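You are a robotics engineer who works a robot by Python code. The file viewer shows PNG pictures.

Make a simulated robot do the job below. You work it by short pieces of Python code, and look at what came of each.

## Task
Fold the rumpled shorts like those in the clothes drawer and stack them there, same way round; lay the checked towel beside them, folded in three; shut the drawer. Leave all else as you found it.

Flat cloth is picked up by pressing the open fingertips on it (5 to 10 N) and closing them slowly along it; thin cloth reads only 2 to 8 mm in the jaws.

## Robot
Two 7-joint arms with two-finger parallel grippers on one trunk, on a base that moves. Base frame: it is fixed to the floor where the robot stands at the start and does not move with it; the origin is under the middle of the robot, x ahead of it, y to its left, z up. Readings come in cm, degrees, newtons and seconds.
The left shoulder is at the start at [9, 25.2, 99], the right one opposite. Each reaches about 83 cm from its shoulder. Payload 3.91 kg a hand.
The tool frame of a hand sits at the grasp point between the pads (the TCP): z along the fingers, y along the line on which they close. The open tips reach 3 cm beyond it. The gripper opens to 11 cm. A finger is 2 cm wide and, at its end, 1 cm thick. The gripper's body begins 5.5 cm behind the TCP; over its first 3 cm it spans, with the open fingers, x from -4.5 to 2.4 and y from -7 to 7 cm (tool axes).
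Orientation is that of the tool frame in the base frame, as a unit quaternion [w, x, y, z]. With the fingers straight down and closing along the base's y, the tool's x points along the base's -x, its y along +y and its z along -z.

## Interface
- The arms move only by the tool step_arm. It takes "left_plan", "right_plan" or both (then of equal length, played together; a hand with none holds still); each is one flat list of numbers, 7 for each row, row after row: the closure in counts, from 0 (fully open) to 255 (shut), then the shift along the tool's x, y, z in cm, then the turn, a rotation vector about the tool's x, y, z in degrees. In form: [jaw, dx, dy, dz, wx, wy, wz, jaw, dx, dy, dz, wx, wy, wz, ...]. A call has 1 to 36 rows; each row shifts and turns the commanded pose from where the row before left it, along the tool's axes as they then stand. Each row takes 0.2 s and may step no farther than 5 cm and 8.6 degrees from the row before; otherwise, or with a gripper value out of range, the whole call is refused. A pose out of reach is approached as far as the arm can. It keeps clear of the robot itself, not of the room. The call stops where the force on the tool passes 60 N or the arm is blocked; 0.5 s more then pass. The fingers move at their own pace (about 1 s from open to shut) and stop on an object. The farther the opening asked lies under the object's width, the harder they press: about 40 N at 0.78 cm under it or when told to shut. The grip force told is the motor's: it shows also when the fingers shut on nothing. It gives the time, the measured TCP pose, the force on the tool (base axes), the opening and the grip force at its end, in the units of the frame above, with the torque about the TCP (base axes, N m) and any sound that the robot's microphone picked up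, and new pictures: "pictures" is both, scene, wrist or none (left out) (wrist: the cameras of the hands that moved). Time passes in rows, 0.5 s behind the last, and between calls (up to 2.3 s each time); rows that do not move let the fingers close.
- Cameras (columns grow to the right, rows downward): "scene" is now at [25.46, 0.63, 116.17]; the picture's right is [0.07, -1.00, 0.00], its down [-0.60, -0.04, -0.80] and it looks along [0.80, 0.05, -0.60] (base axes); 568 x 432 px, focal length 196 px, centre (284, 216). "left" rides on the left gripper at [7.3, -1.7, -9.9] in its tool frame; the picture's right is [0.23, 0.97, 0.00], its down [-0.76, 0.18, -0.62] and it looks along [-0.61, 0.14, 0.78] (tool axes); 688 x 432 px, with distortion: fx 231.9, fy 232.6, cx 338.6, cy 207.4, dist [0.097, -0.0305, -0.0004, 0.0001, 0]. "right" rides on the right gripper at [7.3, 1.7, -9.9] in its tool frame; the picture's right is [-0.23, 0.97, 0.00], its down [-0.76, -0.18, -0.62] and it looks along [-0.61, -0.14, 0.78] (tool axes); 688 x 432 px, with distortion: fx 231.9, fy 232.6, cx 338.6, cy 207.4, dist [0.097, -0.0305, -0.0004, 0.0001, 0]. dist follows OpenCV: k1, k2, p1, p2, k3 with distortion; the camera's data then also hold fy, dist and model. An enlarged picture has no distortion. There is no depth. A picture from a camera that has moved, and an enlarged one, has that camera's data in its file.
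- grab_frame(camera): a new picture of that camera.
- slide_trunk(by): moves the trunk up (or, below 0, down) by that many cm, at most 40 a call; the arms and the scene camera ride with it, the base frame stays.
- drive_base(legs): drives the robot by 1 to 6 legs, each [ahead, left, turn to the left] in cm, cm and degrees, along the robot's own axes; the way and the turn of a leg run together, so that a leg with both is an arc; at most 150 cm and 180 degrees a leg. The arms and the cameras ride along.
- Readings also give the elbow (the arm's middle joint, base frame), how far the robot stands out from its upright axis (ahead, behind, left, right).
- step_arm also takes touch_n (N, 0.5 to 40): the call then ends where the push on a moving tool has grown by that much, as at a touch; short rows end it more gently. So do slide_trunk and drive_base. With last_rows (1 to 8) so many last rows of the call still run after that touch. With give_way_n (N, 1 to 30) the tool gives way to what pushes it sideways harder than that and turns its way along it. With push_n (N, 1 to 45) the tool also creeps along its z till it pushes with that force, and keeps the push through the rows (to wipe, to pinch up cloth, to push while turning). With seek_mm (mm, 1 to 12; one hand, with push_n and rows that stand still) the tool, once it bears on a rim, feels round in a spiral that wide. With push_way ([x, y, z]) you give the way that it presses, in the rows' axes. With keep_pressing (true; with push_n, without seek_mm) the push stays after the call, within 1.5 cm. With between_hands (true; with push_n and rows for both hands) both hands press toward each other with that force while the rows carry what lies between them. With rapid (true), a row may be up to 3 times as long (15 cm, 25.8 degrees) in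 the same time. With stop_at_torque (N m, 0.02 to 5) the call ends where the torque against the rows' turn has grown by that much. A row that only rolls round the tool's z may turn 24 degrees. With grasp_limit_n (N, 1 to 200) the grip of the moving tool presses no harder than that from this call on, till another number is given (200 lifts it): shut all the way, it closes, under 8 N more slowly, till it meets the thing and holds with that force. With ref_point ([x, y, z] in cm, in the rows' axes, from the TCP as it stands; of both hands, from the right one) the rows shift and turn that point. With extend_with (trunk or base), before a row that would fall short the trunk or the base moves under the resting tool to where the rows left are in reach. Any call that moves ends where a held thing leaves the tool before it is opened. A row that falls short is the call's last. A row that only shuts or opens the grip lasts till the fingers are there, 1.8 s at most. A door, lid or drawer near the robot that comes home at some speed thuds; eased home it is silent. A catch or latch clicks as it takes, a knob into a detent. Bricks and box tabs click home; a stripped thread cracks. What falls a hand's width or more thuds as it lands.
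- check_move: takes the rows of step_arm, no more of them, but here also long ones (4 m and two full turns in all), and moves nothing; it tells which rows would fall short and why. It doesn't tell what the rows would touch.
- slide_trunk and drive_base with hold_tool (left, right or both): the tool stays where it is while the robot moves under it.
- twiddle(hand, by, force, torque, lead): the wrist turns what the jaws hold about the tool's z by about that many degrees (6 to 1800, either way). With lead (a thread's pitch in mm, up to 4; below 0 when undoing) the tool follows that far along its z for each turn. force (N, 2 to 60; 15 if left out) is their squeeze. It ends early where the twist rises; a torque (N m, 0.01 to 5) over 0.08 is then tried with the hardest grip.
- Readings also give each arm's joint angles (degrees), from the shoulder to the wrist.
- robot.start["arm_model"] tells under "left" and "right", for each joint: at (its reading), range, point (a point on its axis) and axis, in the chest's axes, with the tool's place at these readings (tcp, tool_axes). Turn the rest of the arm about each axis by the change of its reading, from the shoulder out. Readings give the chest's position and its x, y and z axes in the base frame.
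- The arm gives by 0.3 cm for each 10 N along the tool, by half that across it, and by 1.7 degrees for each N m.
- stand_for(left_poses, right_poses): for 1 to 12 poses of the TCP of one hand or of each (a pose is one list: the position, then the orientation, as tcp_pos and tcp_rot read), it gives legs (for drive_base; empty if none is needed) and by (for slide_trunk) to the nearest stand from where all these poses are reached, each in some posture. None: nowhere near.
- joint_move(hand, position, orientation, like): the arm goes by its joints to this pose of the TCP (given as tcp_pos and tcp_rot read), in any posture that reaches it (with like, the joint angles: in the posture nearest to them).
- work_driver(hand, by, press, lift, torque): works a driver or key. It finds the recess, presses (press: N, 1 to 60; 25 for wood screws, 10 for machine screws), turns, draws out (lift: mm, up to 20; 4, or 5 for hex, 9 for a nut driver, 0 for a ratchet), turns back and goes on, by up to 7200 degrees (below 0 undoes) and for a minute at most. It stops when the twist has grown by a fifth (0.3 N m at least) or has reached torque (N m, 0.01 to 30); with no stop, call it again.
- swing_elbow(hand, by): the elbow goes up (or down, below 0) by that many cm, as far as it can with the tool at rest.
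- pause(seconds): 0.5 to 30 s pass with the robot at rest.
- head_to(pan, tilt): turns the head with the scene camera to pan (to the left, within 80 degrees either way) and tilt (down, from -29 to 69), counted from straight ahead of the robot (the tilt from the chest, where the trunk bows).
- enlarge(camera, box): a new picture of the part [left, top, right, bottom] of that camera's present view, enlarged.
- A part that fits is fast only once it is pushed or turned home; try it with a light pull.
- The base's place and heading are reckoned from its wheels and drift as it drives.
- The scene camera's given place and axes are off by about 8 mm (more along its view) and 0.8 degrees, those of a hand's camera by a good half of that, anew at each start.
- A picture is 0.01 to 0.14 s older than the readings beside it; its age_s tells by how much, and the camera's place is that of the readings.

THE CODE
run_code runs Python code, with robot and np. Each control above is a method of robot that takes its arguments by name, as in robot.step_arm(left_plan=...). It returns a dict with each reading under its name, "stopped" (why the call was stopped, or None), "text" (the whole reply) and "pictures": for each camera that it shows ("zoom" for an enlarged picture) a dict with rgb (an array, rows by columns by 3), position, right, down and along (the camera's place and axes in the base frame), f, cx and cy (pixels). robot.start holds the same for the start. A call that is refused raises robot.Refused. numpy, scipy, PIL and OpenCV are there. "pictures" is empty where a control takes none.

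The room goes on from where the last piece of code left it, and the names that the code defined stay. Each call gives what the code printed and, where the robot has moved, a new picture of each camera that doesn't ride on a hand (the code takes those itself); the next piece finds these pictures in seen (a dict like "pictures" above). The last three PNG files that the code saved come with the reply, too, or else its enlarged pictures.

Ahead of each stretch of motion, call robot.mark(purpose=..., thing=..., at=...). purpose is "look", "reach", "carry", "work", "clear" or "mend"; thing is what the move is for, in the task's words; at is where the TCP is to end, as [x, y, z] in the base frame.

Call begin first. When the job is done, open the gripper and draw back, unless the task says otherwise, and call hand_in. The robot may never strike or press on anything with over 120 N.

Request:
begin()

```text
The code runs in /workdir/runs/start0.
clock: 0.0
left_tcp_pos: [48.99, 7.42, 94.51]
left_tcp_rot: [-0.003, 0.003, 1.0, 0.003]
left_ft_force: [0.0, 0.0, 0.0]
left_moment: [0.0, 0.0, 0.0]
left_gripper_width: 10.99
left_grasp_force: 0.1
left_joint angles: [143.9, 24.1, -87.1, 98.8, -72.3, 97.7, -104.2]
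left_elbow: [38.99, 36.09, 108.7]
right_tcp_pos: [40.82, -29.18, 95.84]
right_tcp_rot: [-0.001, 0.0, 1.0, -0.004]
right_ft_force: [0.0, 0.0, 0.0]
right_moment: [0.0, 0.0, 0.0]
right_gripper_width: 10.99
right_grasp_force: 0.1
right_joint angles: [19.2, 131.1, 31.7, 123.2, 127.6, -76.7, 46.3]
right_elbow: [18.22, -49.3, 120.29]
trunk travel left (down, up): [-24.9, 26.5]
robot x, y, heading: [0.17, -0.14, 0.1]
stands out: [54.0, 32.0, 42.0, 57.0]
chest position: [7.34, -0.02, 100.21]
chest axes: [[0.8063, 0.0, -0.5915], [0.0, 1.0, 0.0], [0.5915, 0.0, 0.8063]]
head pan, tilt: [3.8, 37.0]
at 0 s; pictures: scene
```

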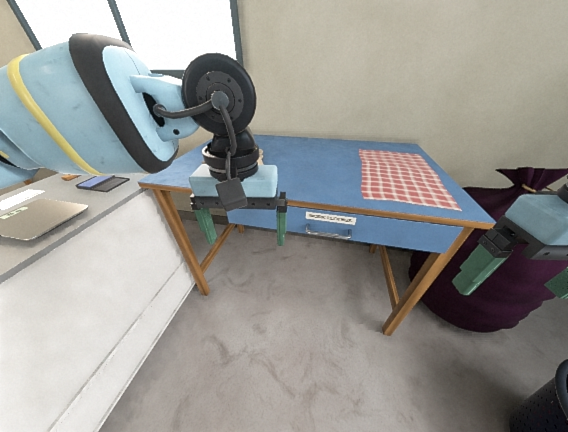

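```python
import numpy as np
from PIL import Image
print(robot.start.keys())
for k,v in robot.start.items():
    if k not in('pictures','text'): print(k, v)
print({k:(v if k!='rgb' else v.shape) for k,v in robot.start['pictures']['scene'].items()})
a=robot.grab_frame(camera='left'); b=robot.grab_frame(camera='right')
Image.fromarray(a['pictures']['left']['rgb']).save('l.png')
Image.fromarray(b['pictures']['right']['rgb']).save('r.png')
z=robot.enlarge(camera='scene',box=[240,110,500,300])
Image.fromarray(z['pictures']['zoom']['rgb']).save('z.png')
print(a['text']); print(z['text'])
```

```text
dict_keys(['stopped', 'text', 'clock', 'left_tcp_pos', 'left_tcp_rot', 'left_ft_force', 'left_moment', 'left_gripper_width', 'left_grasp_force', 'left_joint angles', 'left_elbow', 'right_tcp_pos', 'right_tcp_rot', 'right_ft_force', 'right_moment', 'right_gripper_width', 'right_grasp_force', 'right_joint angles', 'right_elbow', 'trunk travel left (down, up)', 'robot x, y, heading', 'stands out', 'chest position', 'chest axes', 'head pan, tilt', 'pictures', 'arm_model'])
stopped None
clock 0.0
left_tcp_pos [48.99, 7.42, 94.51]
left_tcp_rot [-0.003, 0.003, 1.0, 0.003]
left_ft_force [0.0, 0.0, 0.0]
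left_moment [0.0, 0.0, 0.0]
left_gripper_width 10.99
left_grasp_force 0.1
left_joint angles [143.9, 24.1, -87.1, 98.8, -72.3, 97.7, -104.2]
left_elbow [38.99, 36.09, 108.7]
right_tcp_pos [40.82, -29.18, 95.84]
right_tcp_rot [-0.001, 0.0, 1.0, -0.004]
right_ft_force [0.0, 0.0, 0.0]
right_moment [0.0, 0.0, 0.0]
right_gripper_width 10.99
right_grasp_force 0.1
right_joint angles [19.2, 131.1, 31.7, 123.2, 127.6, -76.7, 46.3]
right_elbow [18.22, -49.3, 120.29]
trunk travel left (down, up) [-24.9, 26.5]
robot x, y, heading [0.17, -0.14, 0.1]
stands out [54.0, 32.0, 42.0, 57.0]
chest position [7.34, -0.02, 100.21]
chest axes [[0.8063, 0.0, -0.5915], [0.0, 1.0, 0.0], [0.5915, 0.0, 0.8063]]
head pan, tilt [3.8, 37.0]
arm_model {'left': {'at': [143.85, 24.15, -87.14, 98.76, -72.3, 97.71, -104.18], 'range': [[-66.0, 170.0], [-23.0, 147.0], [-147.0, 147.0], [2.0, 144.0], [-164.0, 164.0], [-115.0, 115.0], [-172.0, 172.0]], 'point': [[2.0, 18.2, 0.0], [2.0, 25.2, 0.0], [7.37, 29.28, 7.36], [20.52, 36.08, 25.6], [23.35, 27.41, 30.34], [25.78, 7.29, 35.41], [29.01, 7.33, 30.96]], 'axis': [[0.0, -1.0, 0.0], [-0.8075, 0.0, 0.5899], [-0.5383, -0.4091, -0.7368], [0.8185, -0.0455, -0.5727], [-0.1164, 0.963, -0.2429], [0.7848, 0.2391, 0.5718], [-0.5876, -0.0062, 0.8091]], 'slides': [False, False, False, False, False, False, False], 'tcp': [36.94, 7.41, 20.04], 'tool_axes': [[-0.8091, 0.0061, -0.5876], [0.0013, 1.0, 0.0086], [0.5876, 0.0062, -0.8091]]}, 'right': {'at': [19.23, 131.06, 31.66, 123.24, 127.55, -76.69, 46.28], 'range': [[-66.0, 170.0], [-23.0, 147.0], [-147.0, 147.0], [2.0, 144.0], [-164.0, 164.0], [-115.0, 115.0], [-172.0, 172.0]], 'point': [[2.0, -18.2, 0.0], [2.0, -25.2, 0.0], [-0.16, -32.73, 6.19], [-3.18, -49.26, 22.6], [4.08, -43.69, 27.27], [18.33, -29.03, 31.6], [21.58, -29.07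, 27.16]], 'axis': [[0.0, -1.0, 0.0], [-0.9442, 0.0, -0.3294], [-0.2164, -0.754, 0.6202], [-0.707, 0.5591, 0.4331], [0.6817, 0.7017, 0.2071], [0.58, -0.6909, 0.4315], [0.5908, -0.0079, -0.8068]], 'slides': [False, False, False, False, False, False, False], 'tcp': [29.55, -29.18, 16.27], 'tool_axes': [[-0.8068, -0.0003, -0.5908], [0.0045, 1.0, -0.0066], [0.5908, -0.0079, -0.8068]]}}
{'position': array([ 25.46,   0.63, 116.17]), 'right': array([ 0.0663, -0.9978,  0.    ]), 'down': array([-0.6004, -0.0399, -0.7987]), 'along': array([ 0.797 ,  0.053 , -0.6017]), 'f': 195.9, 'cx': 284.0, 'cy': 216.0, 'age_s': 0.024, 'rgb': (432, 568, 3)}
taken
2.18 times; it has an f, cx and cy of its own
at 0 s; pictures: l.png, r.png, z.png
```

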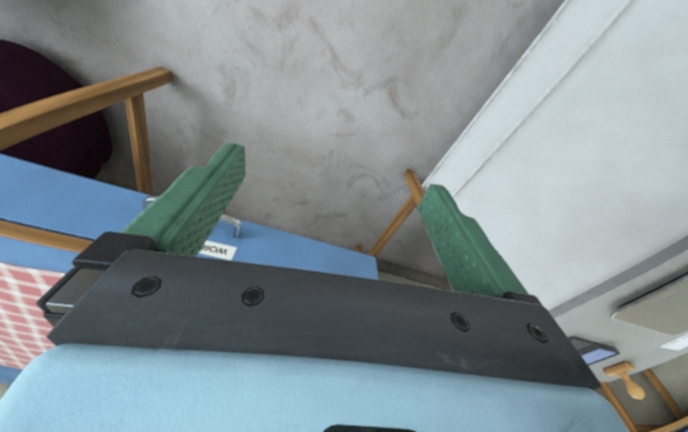

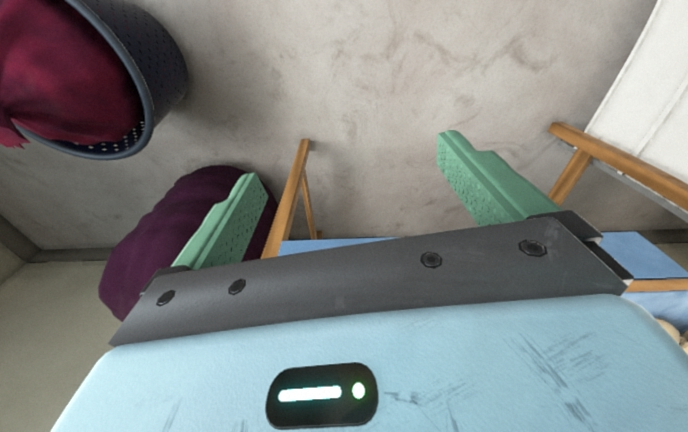

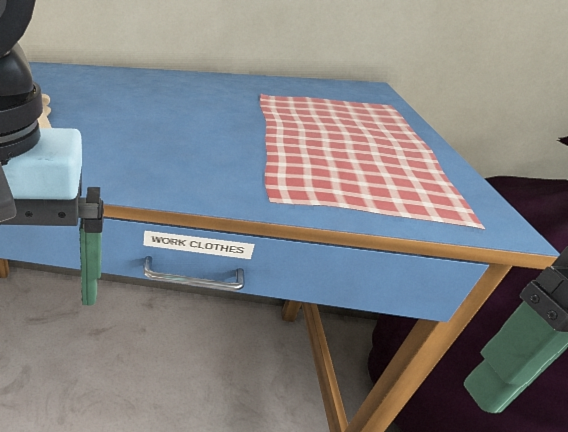

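```python
import cv2
from scipy.spatial.transform import Rotation as Rot
def ray(p,u,v):
    if 'dist' in p and p['dist'] is not None:
        K=np.array([[p['f'],0,p['cx']],[0,p.get('fy',p['f']),p['cy']],[0,0,1]])
        x,y=cv2.undistortPoints(np.array([[[u,v]]],float),K,np.array(p['dist'],float))[0,0]
    else:
        x=(u-p['cx'])/p['f']; y=(v-p['cy'])/p.get('fy',p['f'])
    d=np.array(p['along'])+x*np.array(p['right'])+y*np.array(p['down'])
    return np.array(p['position'],float), d/np.linalg.norm(d)
def onz(p,u,v,z):
    o,d=ray(p,u,v); return o+d*(z-o[2])/d[2]
def proj(p,P):
    P=np.atleast_2d(np.array(P,float))-np.array(p['position'])
    c=np.stack([P@np.array(p['right']),P@np.array(p['down']),P@np.array(p['along'])],1)
    x=c[:,0]/c[:,2]; y=c[:,1]/c[:,2]
    if 'dist' in p and p['dist'] is not None:
        k1,k2,p1,p2,k3=p['dist']; r2=x*x+y*y; s=1+k1*r2+k2*r2**2+k3*r2**3
        x,y=x*s+2*p1*x*y+p2*(r2+2*x*x), y*s+p1*(r2+2*y*y)+2*p2*x*y
    return np.stack([p['cx']+p['f']*x,p['cy']+p.get('fy',p['f'])*y],1)
def tri(obs):
    A=np.zeros((3,3));b=np.zeros(3)
    for p,u,v in obs:
        o,d=ray(p,u,v); M=np.eye(3)-np.outer(d,d); A+=M;b+=M@o
    X=np.linalg.solve(A,b)
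    return X,[float(np.linalg.norm(np.cross(X-ray(p,u,v)[0],ray(p,u,v)[1]))) for p,u,v in obs]
def save(p,n,s=1):
    im=Image.fromarray(p['rgb'])
    if s!=1: im=im.resize((int(im.width*s),int(im.height*s)),Image.LANCZOS)
    im.save(n)
np.set_printoptions(precision=2,suppress=True)
S0=robot.start['pictures']['scene']; L0=a['pictures']['left']; R0=b['pictures']['right']
print({k:v for k,v in L0.items() if k!='rgb'})
print('FR leg',onz(S0,386,334,0),'FL leg',onz(S0,206,295,0),'BR',onz(S0,373,252,0),'BL',onz(S0,241,232,0))
for z in (70,74,78):
    print(z,[onz(S0,u,v,z) for u,v in [(496,224),(138,183),(417,144),(360,149),(361,198),(461,210),(420,154)]])
print(tri([(S0,386,334),(L0,170,75),(R0,306,140)]))
print(tri([(S0,206,295),(L0,409,171),(R0,553,127)]))
z=robot.enlarge(camera='scene',box=[0,100,284,316]);save(z['pictures']['zoom'],'z1.png',1.5)
z=robot.enlarge(camera='scene',box=[380,130,568,432]);save(z['pictures']['zoom'],'z2.png',1.5)
```

```text
{'position': array([ 41.68,   5.68, 104.44]), 'right': array([-0.22,  0.98,  0.01]), 'down': array([0.77, 0.17, 0.62]), 'along': array([ 0.6 ,  0.14, -0.78]), 'f': 231.9, 'cx': 338.6, 'cy': 207.4, 'fy': 232.6, 'dist': array([ 0.1 , -0.03, -0.  ,  0.  ,  0.  ]), 'model': 'radial', 'age_s': 0.048}
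FR leg [ 75.87 -52.     0.  ] FL leg [91.92 55.23  0.  ] BR [136.71 -62.64   0.  ] BL [153.21  47.44  -0.  ]
70 [array([ 86.91, -74.23,  70.  ]), array([109.34,  80.03,  70.  ]), array([184.68, -90.73,  70.  ]), array([169.94, -44.4 ,  70.  ]), array([102.21, -28.69,  70.  ]), array([ 95.47, -67.14,  70.  ]), array([162.16, -82.35,  70.  ])]
74 [array([ 81.59, -67.74,  74.  ]), array([102.07,  73.15,  74.  ]), array([170.89, -82.81,  74.  ]), array([157.42, -40.5 ,  74.  ]), array([ 95.56, -26.15,  74.  ]), array([ 89.4 , -61.27,  74.  ]), array([150.31, -75.16,  74.  ])]
78 [array([ 76.26, -61.26,  78.  ]), array([94.81, 66.27, 78.  ]), array([157.09, -74.9 ,  78.  ]), array([144.9, -36.6,  78. ]), array([ 88.91, -23.61,  78.  ]), array([ 83.34, -55.4 ,  78.  ]), array([138.47, -67.97,  78.  ])]
(array([ 74.66, -53.09,  -1.51]), [1.8344996156346138, 0.49156118955841904, 1.3946673839376862])
(array([94.98, 57.19, -5.39]), [0.5306077392493744, 0.848209967086664, 0.8028569367819964])
at 0 s; pictures: z1.png, z2.png
```

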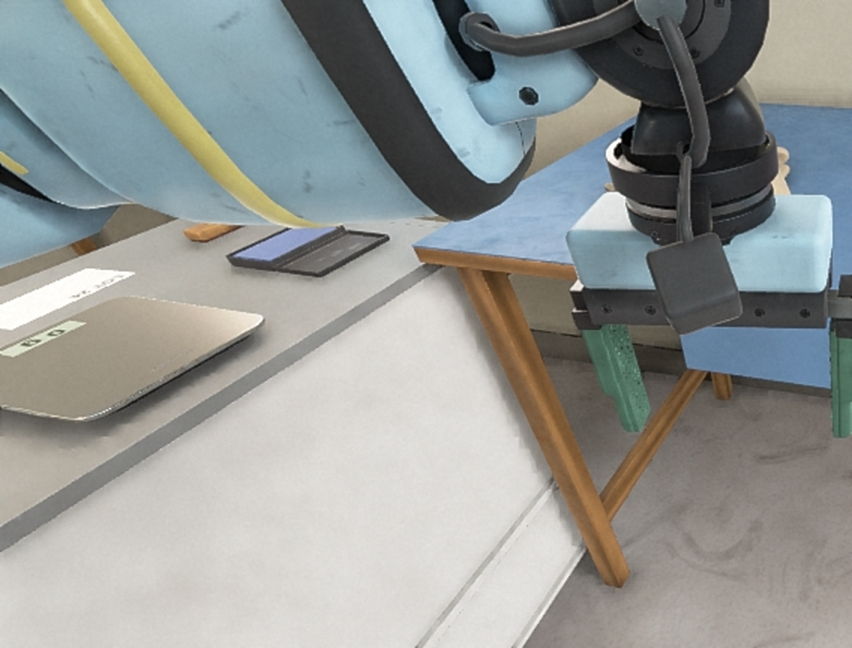

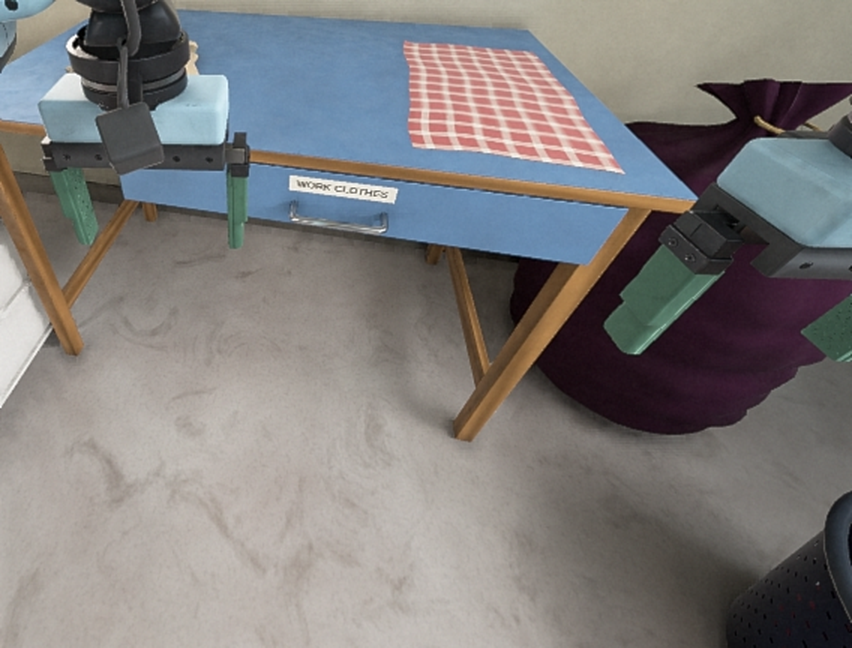

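```python
Z1=robot.enlarge(camera='scene',box=[280,190,380,266])['pictures']['zoom'];save(Z1,'z1.png',1.5)
Z2=robot.enlarge(camera='left',box=[100,150,300,290])['pictures']['zoom'];save(Z2,'z2.png',1.5)
Z3=robot.enlarge(camera='right',box=[528,200,688,400])['pictures']['zoom'];save(Z3,'z3.png',1.5)
print(Z1['rgb'].shape,Z2['rgb'].shape,Z3['rgb'].shape)
```

```text
(432, 568, 3) (433, 688, 3) (433, 688, 3)
at 0 s; pictures: z1.png, z2.png, z3.png
```

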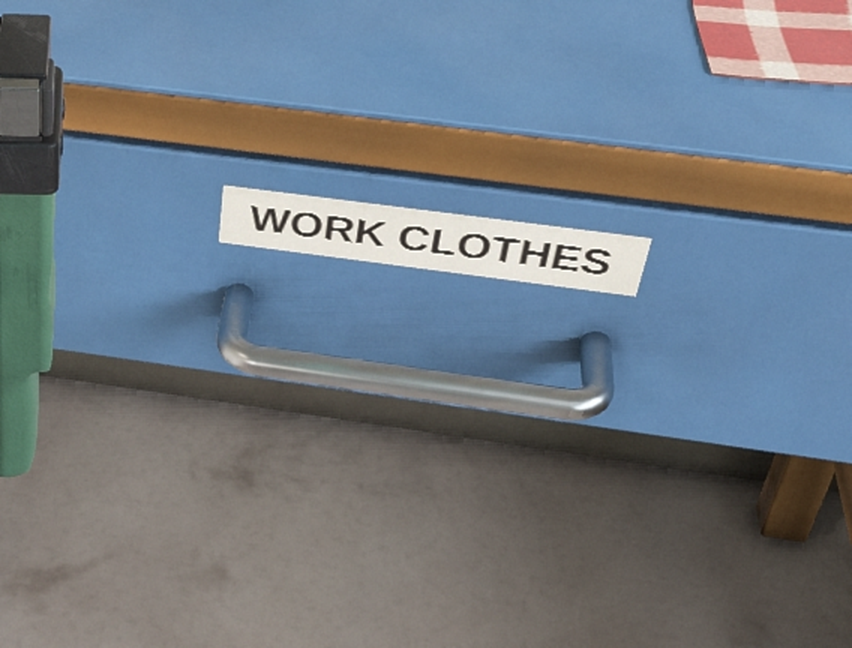

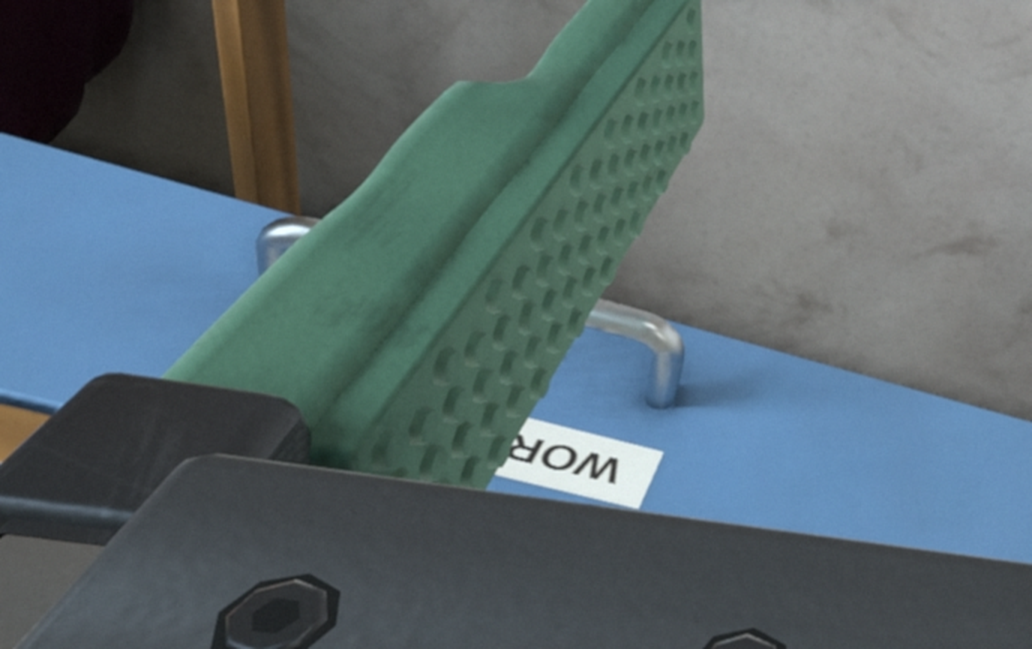

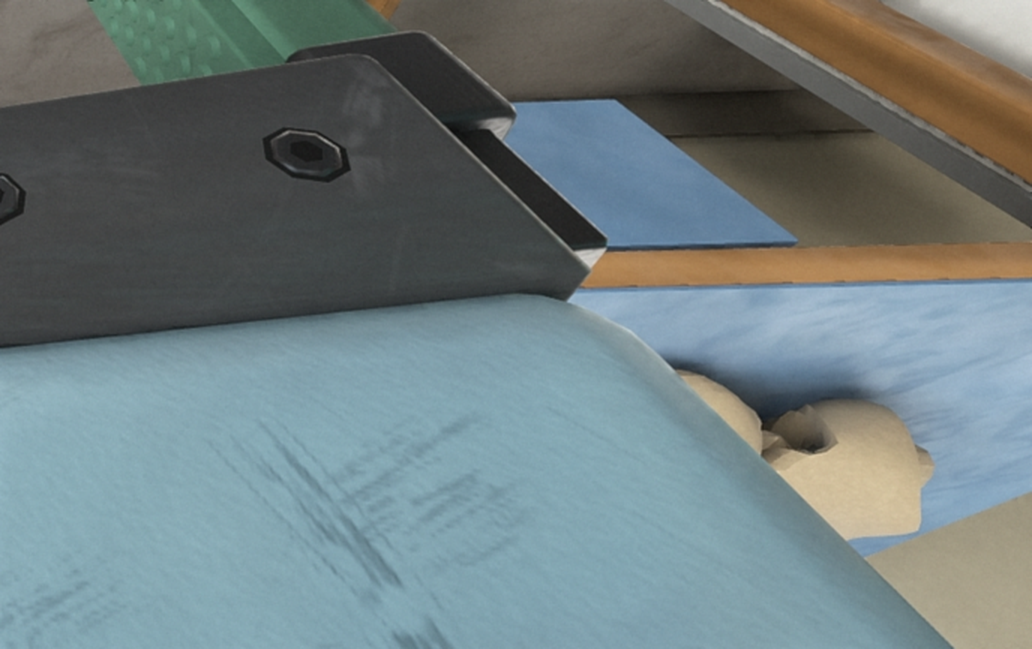

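```python
def o(p,u,v,s=1.5): return (p,u/s,v/s)
print('label TL',tri([o(Z1,224,186),o(Z2,640,507)]))
print('label BL',tri([o(Z1,219,242),o(Z2,662,452)]))
print('handle L root',tri([o(Z1,238,292),o(Z2,661,400)]))
print('handle L bend',tri([o(Z1,236,355),o(Z2,664,335)]))
print('handle R bend',tri([o(Z1,592,403),o(Z2,277,233)]))
print('drawer BL',tri([(S0,228,223),(L0,377,254),o(Z3,617,100)]))
# vertical plane fit via legs
for z in (79,80,81,82):
    print(z,[onz(S0,u,v,z) for u,v in [(496,224),(138,183),(417,144)]])
```

```text
label TL (array([69.07, -2.53, 84.5 ]), [0.38894091966086225, 0.3889409196608819])
label BL (array([68.57, -2.47, 82.72]), [0.30152799409734804, 0.30152799409736863])
handle L root (array([68.8 , -3.23, 80.5 ]), [0.2893339519719167, 0.2893339519719051])
handle L bend (array([66.23, -3.14, 80.1 ]), [0.1855110443888044, 0.18551104438882318])
handle R bend (array([ 66.26, -14.77,  78.51]), [0.30654944079922797, 0.3065494407991935])
drawer BL (array([84.29, 26.07, 66.48]), [0.9988028324288682, 1.0815316345552621, 0.28835708234760166])
79 [array([ 74.93, -59.63,  79.  ]), array([92.99, 64.55, 79.  ]), array([153.64, -72.92,  79.  ])]
80 [array([ 73.6 , -58.01,  80.  ]), array([91.17, 62.83, 80.  ]), array([150.2 , -70.94,  80.  ])]
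81 [array([ 72.27, -56.39,  81.  ]), array([89.36, 61.11, 81.  ]), array([146.75, -68.96,  81.  ])]
82 [array([ 70.94, -54.77,  82.  ]), array([87.54, 59.39, 82.  ]), array([143.3 , -66.98,  82.  ])]
at 0 s; pictures: none, as the robot has not moved
```

```python
from scipy.spatial.transform import Slerp
from scipy.interpolate import PchipInterpolator, CubicSpline
ST=dict(robot.start)
def upd(r):
    for k,v in r.items():
        if k not in('pictures','text'): ST[k]=v
    return r
PSI=np.radians(-8.6)
def RT(): return Rot.from_euler('z',PSI)
def W(p): return RT().apply(np.array(p,float))      # table frame -> base frame
def T(p): return RT().inv().apply(np.array(p,float)) # base -> table frame
def q2R(q): return Rot.from_quat([q[1],q[2],q[3],q[0]])
def R2q(R):
    q=R.as_quat(); return [float(q[3]),float(q[0]),float(q[1]),float(q[2])]
def pose(h):  # table frame
    return T(ST[h+'_tcp_pos']), RT().inv()*q2R(ST[h+'_tcp_rot'])
def Rzy(z,y):
    z=np.array(z,float);z/=np.linalg.norm(z);y=np.array(y,float);y-=z*(y@z);y/=np.linalg.norm(y)
    return Rot.from_matrix(np.stack([np.cross(y,z),y,z],1))
DOWN=Rzy([0,0,-1],[0,1,0])
def Rd(yaw=0,pitch=0,roll=0):
    # fingers down; yaw about vertical, then fingertips lean ahead (+u) by pitch and to the left (+v) by roll (table axes)
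    return Rot.from_euler('y',-pitch,degrees=True)*Rot.from_euler('x',roll,degrees=True)*Rot.from_euler('z',yaw,degrees=True)*DOWN
JAW={'left':0,'right':0}
def jw(w): return int(round(np.clip(255*(1-w/11.0),0,255)))
def rows_from(h,poses,start=None):
    p,R=start if start is not None else pose(h); out=[]
    for (P,Q,j) in poses:
        d=R.inv().apply(np.array(P)-p); w=np.degrees((R.inv()*Q).as_rotvec())
        out.append([float(j),*map(float,d),*map(float,w)]); p,R=np.array(P,float),Q
    return out
def flat(rows): return [round(x,4) for r in rows for x in r]
def dense(h,wps,start=None,smooth=True):
    p,R=start if start is not None else pose(h)
    P=[p];Q=[R];J=[JAW[h]]
    for w in wps:
        P.append(np.array(w[0],float));Q.append(w[1] if len(w)>1 and w[1] is not None else Q[-1]);J.append(w[2] if len(w)>2 and w[2] is not None else J[-1])
    return np.array(P),Q,np.array(J,float)
def plan(wp,step=3.5,astep=7,smooth=True,ease=True,n=None):
    D={h:dense(h,w) for h,w in wp.items()}
    m=len(next(iter(D.values()))[0])
    seg=np.zeros(m-1)
    for h,(P,Q,J) in D.items():
        for i in range(m-1):
            seg[i]=max(seg[i],np.linalg.norm(P[i+1]-P[i])/step,np.degrees((Q[i].inv()*Q[i+1]).magnitude())/astep,1e-3)
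    t=np.r_[0,np.cumsum(seg)]
    N=n or max(1,int(np.ceil(t[-1]*(1.12 if ease else 1))))
    while True:
        s=np.arange(1,N+1)/N
        if ease and N>=4:
            w=np.ones(N);w[0]=w[-1]=0.5
            if N>=8:w[1]=w[-2]=0.85
            s=np.cumsum(w)/w.sum()
        tt=np.clip(s*t[-1],0,t[-1]); out={};ok=True;pp={}
        for h,(P,Q,J) in D.items():
            X=PchipInterpolator(t,P)(tt) if smooth and m>2 else np.stack([np.interp(tt,t,P[:,k]) for k in range(3)],1)
            RR=Slerp(t,Rot.concatenate(Q))(tt); JJ=np.round(np.interp(tt,t,J))
            pp[h]=[(X[i],RR[i],JJ[i]) for i in range(N)]
            rows=rows_from(h,pp[h]); out[h]=rows
            A=np.array(rows)
            if np.linalg.norm(A[:,1:4],axis=1).max()>4.95 or np.linalg.norm(A[:,4:7],axis=1).max()>8.5: ok=False
        if ok: return out
        N+=1
def show(r=None):
    if r is not None and r.get('stopped'): print('STOPPED:',r['stopped'])
    for h in('left','right'):
        p,R=pose(h);M=R.as_matrix()
        print(h,'p',p,'z',M[:,2],'y',M[:,1],'F',T(ST[h+'_ft_force']),'w',ST[h+'_gripper_width'],'g',ST[h+'_grasp_force'],'q',ST[h+'_joint angles'],'el',T(ST[h+'_elbow']))
    if r is not None:
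        for l in r['text'].split('\n'):
            if not any(l.startswith(k) for k in('left_','right_','chest','head pan','stands','trunk travel','robot x','clock')): print('  >',l)
def run(rows,hold=0,**kw):
    rows={h:list(v)+[[v[-1][0],0,0,0,0,0,0]]*hold for h,v in rows.items()}
    N=len(next(iter(rows.values()))); k=int(np.ceil(N/36)); c=int(np.ceil(N/k))
    pics=kw.pop('pictures',None)
    for i in range(0,N,c):
        a={h+'_plan':flat(v[i:i+c]) for h,v in rows.items()}
        if pics and i+c>=N:a['pictures']=pics
        r=upd(robot.step_arm(**a,**kw))
        for h,v in rows.items(): JAW[h]=v[i:i+c][-1][0]
        if r['stopped']: break
    return r
def go(left=None,right=None,step=3.5,astep=7,smooth=True,ease=True,n=None,quiet=False,**kw):
    wp={h:w for h,w in(('left',left),('right',right)) if w is not None}
    r=run(plan(wp,step,astep,smooth,ease,n),**kw)
    if not quiet: show(r)
    return r
def chk(left=None,right=None):
    a={}
    for h,w in(('left',left),('right',right)):
        if w is None: continue
        P,Q,J=dense(h,w); a[h+'_plan']=flat(rows_from(h,[(P[i],Q[i],J[i]) for i in range(1,len(P))]))
    r=robot.check_move(**a); print(r['text']); return r
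def mark(purpose,thing,at): robot.mark(purpose=purpose,thing=thing,at=[float(x) for x in W(at)])
def onT(p,u,v,z): return T(onz(p,u,v,z))
def onU(p,u,v,uu):
    o_,d=ray(p,u,v);o_=T(o_);d=T(d);return o_+d*(uu-o_[0])/d[0]
def triT(obs):
    X,e=tri(obs);return T(X),np.round(e,2)
show()
print([onT(S0,u,v,80.5) for u,v in [(496,224),(138,183),(417,144),(360,149),(361,198),(461,210),(420,154)]])
print(T([84.29,26.07,66.48]))
for uu in(79.5,80.5,81.5):
    print(uu,onU(*o(Z1,238,292),uu),onU(*o(Z1,596,340),uu),onU(*o(Z2,661,400),uu))
c,s=np.cos(np.radians(20)),np.sin(np.radians(20))
for sg in(1,-1):
    RH=Rzy([c,0,-s],[sg*s,0,sg*c])
    print(sg,RH.as_matrix()[:,0])
    chk(left=[([55,8,80],RH),([65,1,73],RH),([72,1,71],RH),([60,1,71],RH),([45,1,71],RH),([38,1,71],RH),([32,1,71],RH)])
```

```text
left p [47.33 14.66 94.51] z [-0.01  0.01 -1.  ] y [-0.14  0.99  0.01] F [0. 0. 0.] w 10.99 g 0.1 q [143.9, 24.1, -87.1, 98.8, -72.3, 97.7, -104.2] el [ 33.15  41.51 108.7 ]
right p [ 44.72 -22.75  95.84] z [-0.   -0.01 -1.  ] y [-0.15  0.99 -0.01] F [0. 0. 0.] w 10.99 g 0.1 q [19.2, 131.1, 31.7, 123.2, 127.6, -76.7, 46.3] el [ 25.39 -46.02 120.29]
[array([ 80.67, -45.65,  80.5 ]), array([79.98, 74.77, 80.5 ]), array([157.26, -46.96,  80.5 ]), array([140.65, -13.28,  80.5 ]), array([87.1, -9.1, 80.5]), array([ 86.39, -39.25,  80.5 ]), array([139.09, -43.16,  80.5 ])]
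[79.44 38.38 66.48]
79.5 [79.5   7.69 71.93] [79.5  -6.74 71.98] [79.5   5.26 70.63]
80.5 [80.5   7.75 71.12] [80.5  -6.94 71.17] [80.5   5.09 69.76]
81.5 [81.5   7.81 70.31] [81.5  -7.15 70.36] [81.5   4.92 68.9 ]
1 [0. 1. 0.]
left hand would fall short: row 7 (row 7: the arm would meet the robot's body; short by 6.2 cm and 0.0 degrees; another posture of the arm reaches the last pose; with extend_with the robot looks for a place from which the rows are in reach)
-1 [ 0. -1.  0.]
left hand would fall short: row 7 (row 7: the arm would meet the robot's body; short by 6.2 cm and 0.0 degrees; another posture of the arm reaches the last pose; with extend_with the robot looks for a place from which the rows are in reach)
at 0 s; pictures: scene
```

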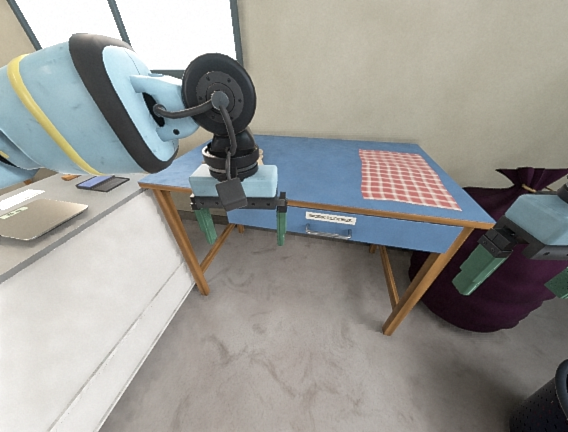

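```python
mark('reach','drawer handle',[50,15,94.5])
r=upd(robot.drive_base(legs=[[2,0,-8.7]]));show(r);print(ST['robot x, y, heading'])
S1=r['pictures']['scene']
for sg in(1,-1):
    RH=Rzy([c,0,-s],[sg*s,0,sg*c])
    print(sg,RH.as_matrix()[:,0])
    chk(left=[([60,5,78],RH),([66,3,74],RH),([77,2,71],RH),([60,2,71],RH),([45,2,71],RH),([41,2,71],RH),([37,2,71],RH)])
    print(robot.stand_for(left_poses=[list(W([77,2,71]))+R2q(RT()*RH),list(W([40,2,71]))+R2q(RT()*RH)])['text'])
```

```text
left p [50.88  7.56 94.53] z [-0.    0.01 -1.  ] y [0.01 1.   0.01] F [-0.01  0.1  -0.1 ] w 10.99 g 0.0 q [143.9, 24.1, -87.2, 98.7, -72.3, 97.7, -104.2] el [ 40.93  36.22 108.71]
right p [ 42.68 -29.01  95.89] z [ 0.   -0.01 -1.  ] y [ 0.    1.   -0.01] F [-0.13  0.18  0.3 ] w 10.99 g 0.1 q [19.3, 131.0, 31.7, 123.3, 127.6, -76.7, 46.3] el [ 20.08 -49.14 120.29]
[1.77, -0.05, -9.0]
1 [0. 1. 0.]
left hand would fall short: row 6, 7 (row 6: the arm would meet the robot's body; short by 0.6 cm and 0.0 degrees; another posture of the arm reaches the last pose; with extend_with the robot looks for a place from which the rows are in reach)
legs: [[7.5, 0.0, 0.0]]
by: 0.0
-1 [ 0. -1.  0.]
left hand would fall short: row 6, 7 (row 6: the arm would meet the robot's body; short by 0.6 cm and 0.0 degrees; another posture of the arm reaches the last pose; with extend_with the robot looks for a place from which the rows are in reach)
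legs: [[0.0, -15.0, 0.0]]
by: 0.0
at 1 s; pictures: scene
```

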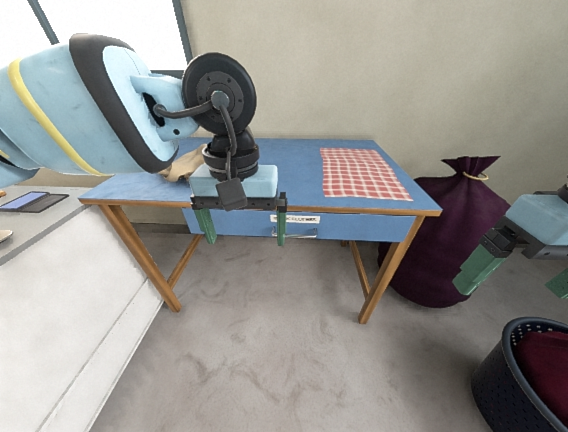

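```python
AM=robot.start['arm_model']
def chestT():
    return T(ST['chest position']), RT().inv()*Rot.from_matrix(np.array(ST['chest axes']).T)
def fk(h,q,chest=None,pts=False):
    m=AM[h]; R=np.eye(3);t=np.zeros(3);PP=[];AX=[]
    for i in range(7):
        p=np.array(m['point'][i]);ax=np.array(m['axis'][i]);ax=ax/np.linalg.norm(ax)
        PP.append(R@p+t);AX.append(R@ax)
        Ri=Rot.from_rotvec(ax*np.radians(q[i]-m['at'][i])).as_matrix()
        t=t+R@(p-Ri@p);R=R@Ri
    cp,cR=chest or chestT();C=cR.as_matrix()
    P=C@(R@np.array(m['tcp'])+t)+cp;Q=Rot.from_matrix(C@R@np.array(m['tool_axes']).T)
    if pts:return P,Q,np.array(PP)@C.T+cp,np.array(AX)@C.T
    return P,Q
def ik(h,P,Q,q0,chest=None,it=60):
    q=np.array(q0,float);rg=np.array(AM[h]['range'])
    for _ in range(it):
        p,R,PP,AX=fk(h,q,chest,True)
        e=np.r_[np.array(P)-p,20*(Q*R.inv()).as_rotvec()]
        if np.linalg.norm(e)<0.02:break
        J=np.vstack([np.cross(AX,p-PP).T,20*AX.T])
        x=(q-rg.mean(1))/((rg[:,1]-rg[:,0])/2);w=np.clip(1-x**4,0.02,1)
        dq=np.degrees(w*(J.T@np.linalg.solve((J*w)@J.T+1.0*np.eye(6),e)))
        dq*=min(1,10/max(1e-9,abs(dq).max()));q=np.clip(q+dq,rg[:,0],rg[:,1])
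    return q,np.linalg.norm(e)
def sim(h,wps,chest=None,q0=None):
    q=np.array(q0 if q0 is not None else ST[h+'_joint angles'],float);p,R=fk(h,q,chest)
    for P,Q in wps:
        P=np.array(P,float);n=int(max(np.linalg.norm(P-p)/3,np.degrees((R.inv()*Q).magnitude())/6))+1;sl=Slerp([0,1],Rot.concatenate([R,Q]))
        for i in range(1,n+1): q,e=ik(h,p+(P-p)*i/n,sl(i/n),q,chest,15)
        p,R=P,Q;print('  ',P,np.round(q),round(e,2),'el',fk(h,q,chest,True)[2][3])
    return q
print(fk('left',ST['left_joint angles'])[0],fk('right',ST['right_joint angles'])[0])
for sg in(1,-1):
  for yaw in (0,-15):
    RH=Rot.from_euler('z',yaw,degrees=True)*Rzy([c,0,-s],[sg*s,0,sg*c]);print(sg,yaw)
    sim('left',[([66,3,74],RH),([76,2,71],RH),([60,2,71],RH),([41,2,71],RH)])
print([onT(S1,u,v,80.5) for u,v in [(442,210),(79,199),(374,140)]])
```

```text
[50.91  7.55 94.55] [ 42.63 -28.99  95.91]
1 0
   [66.  3. 74.] [ 136.    2. -136.   96. -160.   74. -136.] 0.0 el [ 44.11  24.34 102.43]
   [76.  2. 71.] [ 127.   -4. -137.   66. -160.   55. -142.] 0.0 el [43.98 21.24 97.04]
   [60.  2. 71.] [ 132.   -1. -137.  103. -162.   84. -131.] 0.0 el [ 44.15  22.58 100.41]
   [41.  2. 71.] [ 130.  -17. -139.  127. -149.  115. -111.] 0.01 el [42.22 13.79 98.71]
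1 -15
   [66.  3. 74.] [ 144.   -1. -147.  100. -164.   61. -123.] 2.63 el [ 43.29  22.92 106.77]
   [76.  2. 71.] [ 133.   -4. -147.   70. -164.   42. -128.] 3.01 el [ 44.04  21.43 100.23]
   [60.  2. 71.] [ 141.   -6. -147.  107. -164.   72. -119.] 2.51 el [ 43.34  20.37 105.19]
   [41.  2. 71.] [ 134.  -17. -147.  133. -164.  108. -112.] 0.0 el [ 42.32  14.23 100.96]
-1 0
   [66.  3. 74.] [ 131.    6. -130.   96. -164.   76.   38.] 0.01 el [ 44.26  26.47 100.16]
   [76.  2. 71.] [ 123.   -1. -130.   66. -164.   56.   32.] 0.0 el [44.   22.76 95.42]
   [60.  2. 71.] [ 130.    1. -134.  103. -164.   85.   45.] 0.0 el [44.26 23.91 99.12]
   [41.  2. 71.] [ 130.  -17. -139.  127. -149.  115.   69.] 0.01 el [42.21 13.78 98.72]
-1 -15
   [66.  3. 74.] [ 144.   -1. -147.  100. -164.   61.   57.] 2.64 el [ 43.3   22.92 106.76]
   [76.  2. 71.] [ 133.   -4. -147.   70. -164.   42.   52.] 3.02 el [ 44.04  21.43 100.22]
   [60.  2. 71.] [ 141.   -6. -147.  107. -164.   72.   61.] 2.51 el [ 43.34  20.37 105.18]
   [41.  2. 71.] [ 134.  -17. -147.  133. -164.  108.   68.] 0.0 el [ 42.32  14.23 100.95]
[array([ 81.06, -45.67,  80.5 ]), array([79.67, 74.53, 80.5 ]), array([157.18, -47.06,  80.5 ])]
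at 1 s; pictures: none, as the robot has not moved
```

```python
rng=np.random.default_rng(0)
def sols(h,P,Q,n=40,chest=None):
    rg=np.array(AM[h]['range']);out=[]
    for _ in range(n):
        q,e=ik(h,P,Q,rng.uniform(rg[:,0]*0.9+rg[:,1]*.1,rg[:,1]*0.9+rg[:,0]*.1),chest,80)
        if e<0.05:
            out.append((np.min(np.minimum(q-rg[:,0],rg[:,1]-q)),q,fk(h,q,chest,True)[2][3]))
    out.sort(key=lambda x:-x[0]);return out
for sg in(1,-1):
    RH=Rzy([c,0,-s],[sg*s,0,sg*c]);print(sg)
    for m,q,e in sols('left',[66,3,74],RH)[:8]:print(round(m),np.round(q),e)
print('table')
for m,q,e in sols('left',[52,20,84],DOWN)[:12]:print(round(m),np.round(q),e)
```

```text
1
36 [ 99.  18. -89.  96.  -7. -79.   1.] [40.02 32.54 84.31]
36 [107.  17. -99.  96.  -2. -79.   9.] [41.67 32.24 88.  ]
34 [ 76.  11. -60.  96. -22. -72. -24.] [33.22 29.36 74.5 ]
33 [ 74.  10. -58.  96. -23. -72. -26.] [32.6  28.83 73.87]
31 [ 71.   8. -54.  96. -25. -70. -30.] [31.5  27.84 72.85]
28 [ 123.   12. -119.   96.    9.  -78.   27.] [43.89 29.47 95.81]
22 [ 127.    9. -125.   96.   13.  -77.   32.] [44.16 28.16 97.94]
13 [ 55. -10. -30.  96. -35. -57. -55.] [23.93 18.36 69.08]
-1
25 [ 69.   7. -51.  96. -26. -69. 147.] [30.59 26.97 72.1 ]
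23 [ 62.   0. -42.  96. -31. -64. 137.] [27.53 23.51 70.12]
22 [ 71.   8. -54.  96. -25. -70. 150.] [31.33 27.7  72.7 ]
21 [ 125.   10. -122.   96.   11.  -78. -151.] [44.04 28.91 96.78]
17 [ 59.  -4. -36.  96. 147.  60. -49.] [25.68 21.01 69.39]
15 [ 61.  -1. -40.  96. 149.  63. -44.] [27.1  22.94 69.92]
15 [ 133.    5. -132.   96.   17.  -75. -141.] [ 44.25  26.   100.72]
7 [ 139.   -1. -140.   96.   22.  -72. -132.] [ 43.83  22.7  103.87]
table
22 [131.  45. -89. 110.  95. -93.  66.] [ 36.56  46.67 101.15]
21 [130.  45. -87. 110.  94. -94.  66.] [ 36.61  46.66 100.64]
11 [ -55.  136.   98.  110.  -88.   97. -114.] [36.75 46.54 99.06]
5 [ 109.   41.  -62.  110.  -97.  110. -115.] [37.17 44.99 92.6 ]
5 [ 109.   41.  -62.  110.  -97.  110. -115.] [37.17 44.99 92.58]
4 [ -62.  137.  107.  110.   88. -103.   66.] [36.96 46.11 96.25]
4 [-19. 143.  52. 110. 112. -68.  60.] [ 34.94  43.51 113.51]
3 [ 108.   40.  -59.  110.   82. -112.   65.] [37.19 44.67 91.77]
2 [ 107.   39.  -58.  110.  -98.  113. -115.] [37.22 44.51 91.45]
2 [-16. 145.  47. 110. 115. -64.  58.] [ 34.67  42.5  115.1 ]
2 [ -64.  137.  111.  110.   87. -105.   66.] [37.03 45.83 95.14]
1 [ -65.  137.  111.  110.   87. -105.   66.] [37.03 45.82 95.1 ]
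at 1 s; pictures: none, as the robot has not moved
```

```python
RH=Rzy([c,0,-s],[s,0,c])
for tgt in ([66,2,75],[62,2,76]):
    qg,e=ik('left',tgt,RH,[99,18,-89,96,-7,-79,1]);print(np.round(qg),e)
    q0=np.array(ST['left_joint angles'])
    for t in np.linspace(0,1,11):
        p,R,PP,_=fk('left',q0+(qg-q0)*t,None,True);print('  ',p,R.as_matrix()[:,2],PP[3])
sim('left',[([76,2,71],RH),([60,2,71],RH),([41,2,71],RH),([36,2,71],RH)],q0=qg)
```

```text
[100.  16. -89.  96.  -6. -80.  -0.] 0.0001371193978608235
   [50.91  7.55 94.55] [-0.    0.01 -1.  ] [ 40.96  36.22 108.75]
   [49.65  0.97 92.4 ] [-0.12 -0.31 -0.94] [ 41.77  35.78 106.45]
   [48.82 -4.97 92.22] [-0.2  -0.59 -0.78] [ 42.38  35.33 104.08]
   [49.21 -9.71 93.38] [-0.19 -0.82 -0.54] [ 42.81  34.88 101.65]
   [ 51.2  -12.85  94.91] [-0.1  -0.95 -0.29] [43.05 34.43 99.19]
   [ 54.67 -14.16  95.74] [ 0.1  -0.99 -0.07] [43.09 33.98 96.71]
   [ 59.02 -13.61  95.02] [ 0.35 -0.94  0.06] [42.93 33.53 94.22]
   [ 63.28 -11.36  92.28] [ 0.61 -0.79  0.09] [42.58 33.08 91.75]
   [66.41 -7.71 87.56] [ 0.82 -0.57  0.01] [42.02 32.62 89.3 ]
   [67.48 -3.1  81.48] [ 0.94 -0.3  -0.15] [41.27 32.17 86.9 ]
   [66.  2. 75.] [ 0.94 -0.   -0.34] [40.33 31.71 84.56]
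[ 99.  18. -89. 105.  -7. -87.  -0.] 0.00281720904332326
   [50.91  7.55 94.55] [-0.    0.01 -1.  ] [ 40.96  36.22 108.75]
   [49.29  0.8  92.26] [-0.12 -0.32 -0.94] [ 41.75  35.86 106.39]
   [47.97 -5.25 92.08] [-0.2  -0.6  -0.77] [ 42.35  35.49 103.96]
   [ 47.84 -10.03  93.37] [-0.21 -0.83 -0.53] [ 42.75  35.13 101.48]
   [ 49.36 -13.13  95.09] [-0.11 -0.96 -0.26] [42.96 34.76 98.97]
   [ 52.42 -14.37  96.11] [ 0.08 -1.   -0.04] [42.96 34.39 96.44]
   [ 56.43 -13.75  95.53] [ 0.34 -0.93  0.1 ] [42.76 34.02 93.92]
   [ 60.37 -11.44  92.85] [ 0.61 -0.79  0.12] [42.35 33.65 91.41]
   [63.15 -7.77 88.19] [ 0.82 -0.57  0.02] [41.74 33.28 88.93]
   [63.85 -3.13 82.22] [ 0.94 -0.3  -0.15] [40.93 32.91 86.5 ]
   [62.  2. 76.] [ 0.94 -0.   -0.34] [39.93 32.54 84.14]
   [76.  2. 71.] [101.   7. -89.  66.  -6. -59.   2.] 0.0 el [41.11 26.67 84.84]
   [60.  2. 71.] [ 94.  17. -92. 103. -13. -86.   3.] 0.0 el [38.38 32.39 81.39]
   [41.  2. 71.] [  78.   15. -100.  127.  -34. -113.   -3.] 0.0 el [32.35 31.27 74.11]
   [36.  2. 71.] [  67.   14. -100.  130.  -46. -115.  -11.] 0.0 el [27.39 30.6  70.45]
at 1 s; pictures: none, as the robot has not moved
```

```python
def jmove(h,P,Q,like=None):
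    kw=dict(hand=h,position=[float(x) for x in W(P)],orientation=R2q(RT()*Q))
    if like is not None: kw['like']=[float(x) for x in like]
    r=upd(robot.joint_move(**kw));show(r);return r
def grab(c): return robot.grab_frame(camera=c)['pictures'][c]
def zoom(c,box,n=None,s=1.5):
    p=robot.enlarge(camera=c,box=[int(x) for x in box])['pictures']['zoom']
    if n: save(p,n,s)
    return p
mark('reach','drawer handle',[66,2,74])
jmove('left',[66,2,74],RH,[100,16,-89,96,-6,-80,0])
L1=grab('left');save(L1,'l.png',1.5)
S2=grab('scene')
Zs=zoom('scene',[110,110,270,232],'z1.png')
Zh=zoom('scene',[240,190,340,266],'z2.png')
```

```text
left p [65.95  2.02 74.05] z [ 0.94 -0.   -0.34] y [ 0.34 -0.    0.94] F [-0.88  0.47  0.1 ] w 10.99 g 0.1 q [100.3, 16.1, -90.4, 95.3, -6.2, -79.3, 1.4] el [40.43 31.58 84.58]
right p [ 42.7  -29.05  95.87] z [ 0.   -0.01 -1.  ] y [ 0.    1.   -0.01] F [ 0.05  0.31 -0.1 ] w 10.99 g 0.1 q [19.3, 131.1, 31.7, 123.2, 127.6, -76.8, 46.3] el [ 20.08 -49.14 120.29]
at 6 s; pictures: scene, l.png, z1.png, z2.png
```

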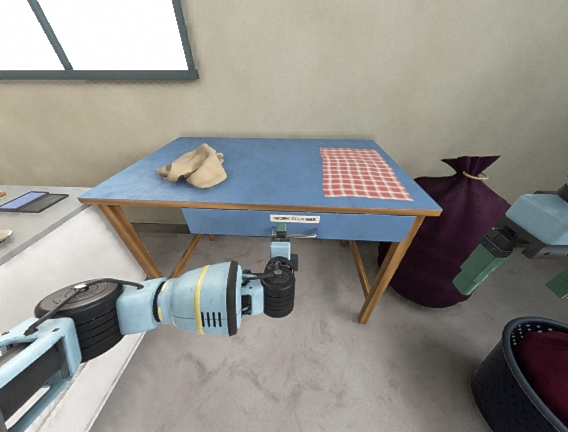

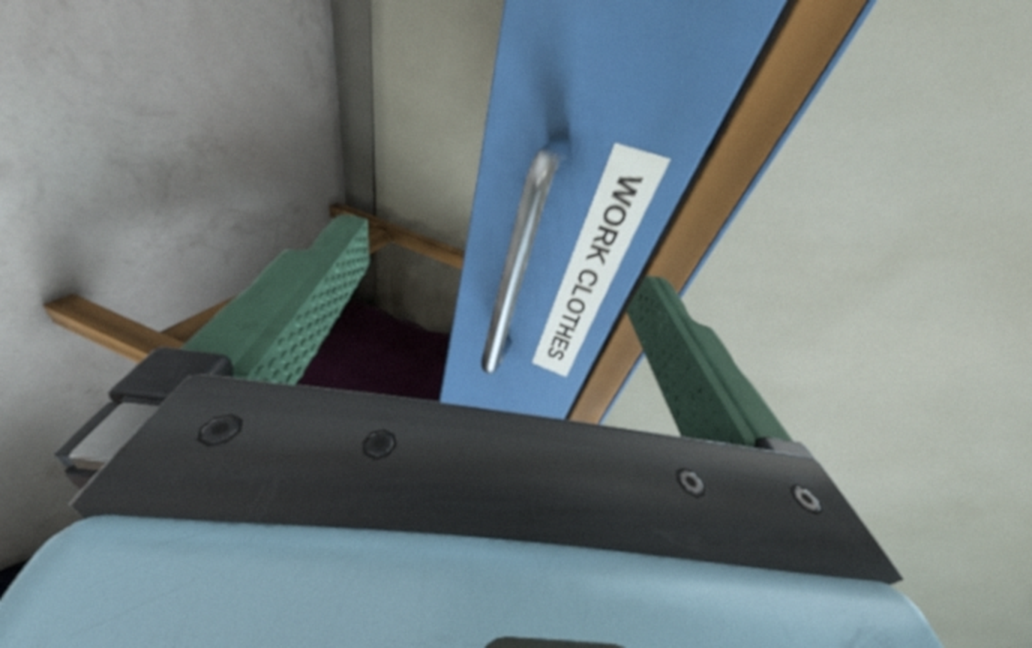

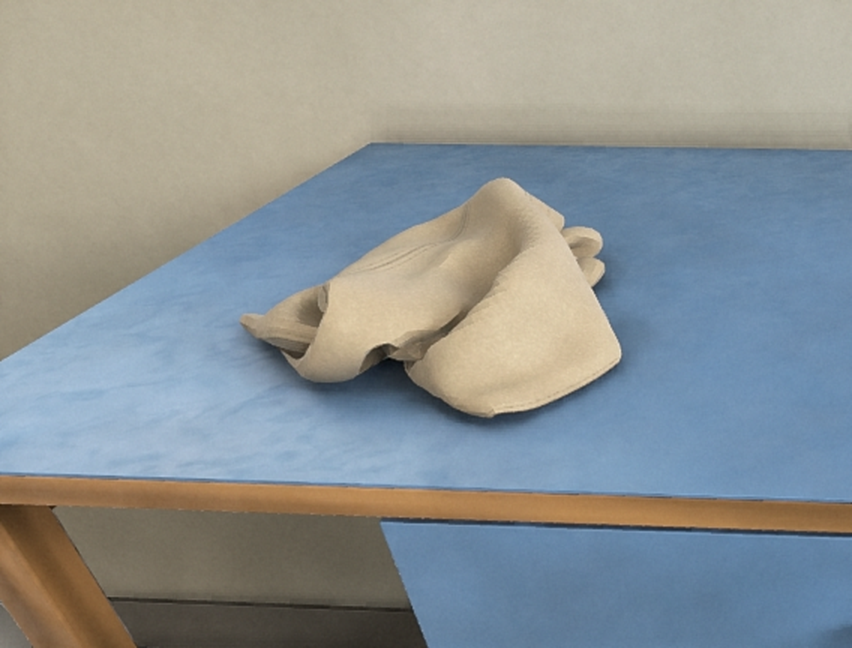

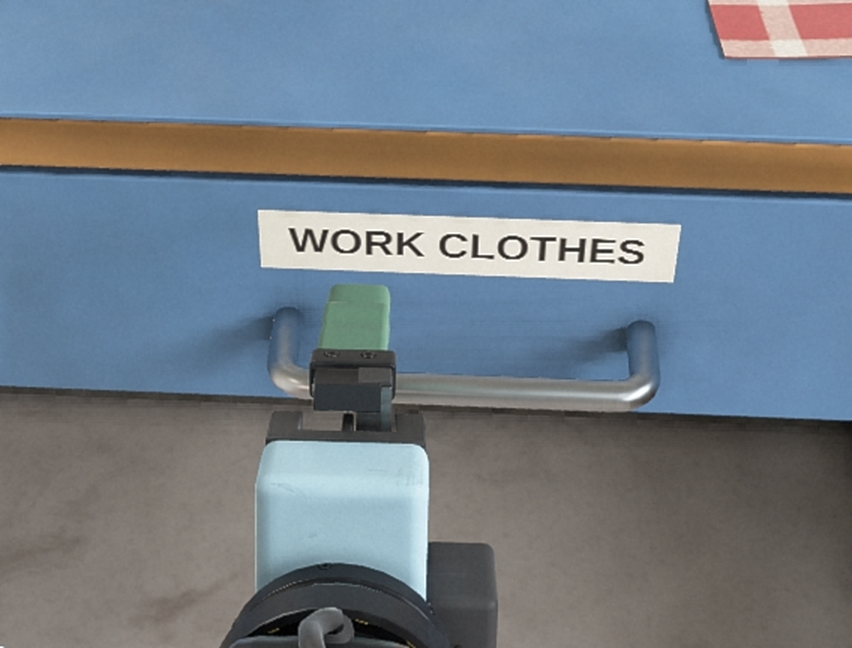

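```python
print('label TL',triT([o(Zh,258,210),o(L1,670,158)]))
print('label BL',triT([o(Zh,260,267),o(L1,616,143)]))
print('label TR',triT([o(Zh,681,225),o(L1,565,377)]))
print('label BR',triT([o(Zh,674,282),o(L1,532,363)]))
print('handle L root',triT([o(Zh,288,316),o(L1,558,148)]))
print('handle L bend',triT([o(Zh,287,380),o(L1,543,162)]))
print('handle R bend',triT([o(Zh,642,393),o(L1,490,363)]))
print('handle R root',triT([o(Zh,640,330),o(L1,505,345)]))
print(triT([o(Z2,640,507),o(L1,670,158)]),triT([o(Z2,662,452),o(L1,616,143)]),triT([o(Z2,664,335),o(L1,543,162)]))
```

```text
label TL (array([77.03,  7.2 , 78.43]), array([1.3, 1.3]))
label BL (array([76.84,  7.2 , 75.74]), array([1.35, 1.35]))
label TR (array([75.53, -7.99, 78.85]), array([1.37, 1.37]))
label BR (array([75.38, -7.93, 76.28]), array([1.34, 1.34]))
handle L root (array([76.81,  6.2 , 73.11]), array([1.45, 1.45]))
handle L bend (array([73.1 ,  6.05, 73.18]), array([1.23, 1.23]))
handle R bend (array([72.18, -6.58, 73.75]), array([1.12, 1.12]))
handle R root (array([74.92, -6.85, 74.13]), array([1.43, 1.43]))
(array([76.97,  6.3 , 78.  ]), array([0.32, 0.32])) (array([77.06,  6.21, 75.23]), array([0.32, 0.32])) (array([73.52,  5.08, 72.5 ]), array([0.26, 0.26]))
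at 6 s; pictures: none, as the robot has not moved
```

```python
from PIL import ImageDraw
def tips(h,w=None):
    p,R=pose(h);w=ST[h+'_gripper_width'] if w is None else w
    pts=[]
    for sy in(-1,1):
        for sx in(-1,1):
            for dy in(0,1):
                pts.append(p+R.apply([sx*1.0,sy*(w/2+dy),3]))
    return W(np.array(pts))
def draw(p,pts,n,s=1.5,col='red',lines=None):
    im=Image.fromarray(p['rgb']).resize((int(p['rgb'].shape[1]*s),int(p['rgb'].shape[0]*s)),Image.LANCZOS);d=ImageDraw.Draw(im)
    if pts is not None and len(pts):
        for i,(u,v) in enumerate(proj(p,pts)*s):
            d.ellipse([u-2,v-2,u+2,v+2],fill=col);d.text((u+3,v),str(i),fill=col)
    for L in lines or []:
        d.line([tuple(x) for x in proj(p,L)*s],fill='yellow')
    if n: im.save(n)
    return im
ZA=zoom('scene',[255,205,315,251]);draw(ZA,tips('left'),'z1.png')
ZB=zoom('scene',[430,230,550,320]);draw(ZB,tips('right'),'z2.png')
ZC=zoom('left',[190,110,490,260]);draw(ZC,tips('left'),'z3.png')
```

```text
at 6 s; pictures: z1.png, z2.png, z3.png
```

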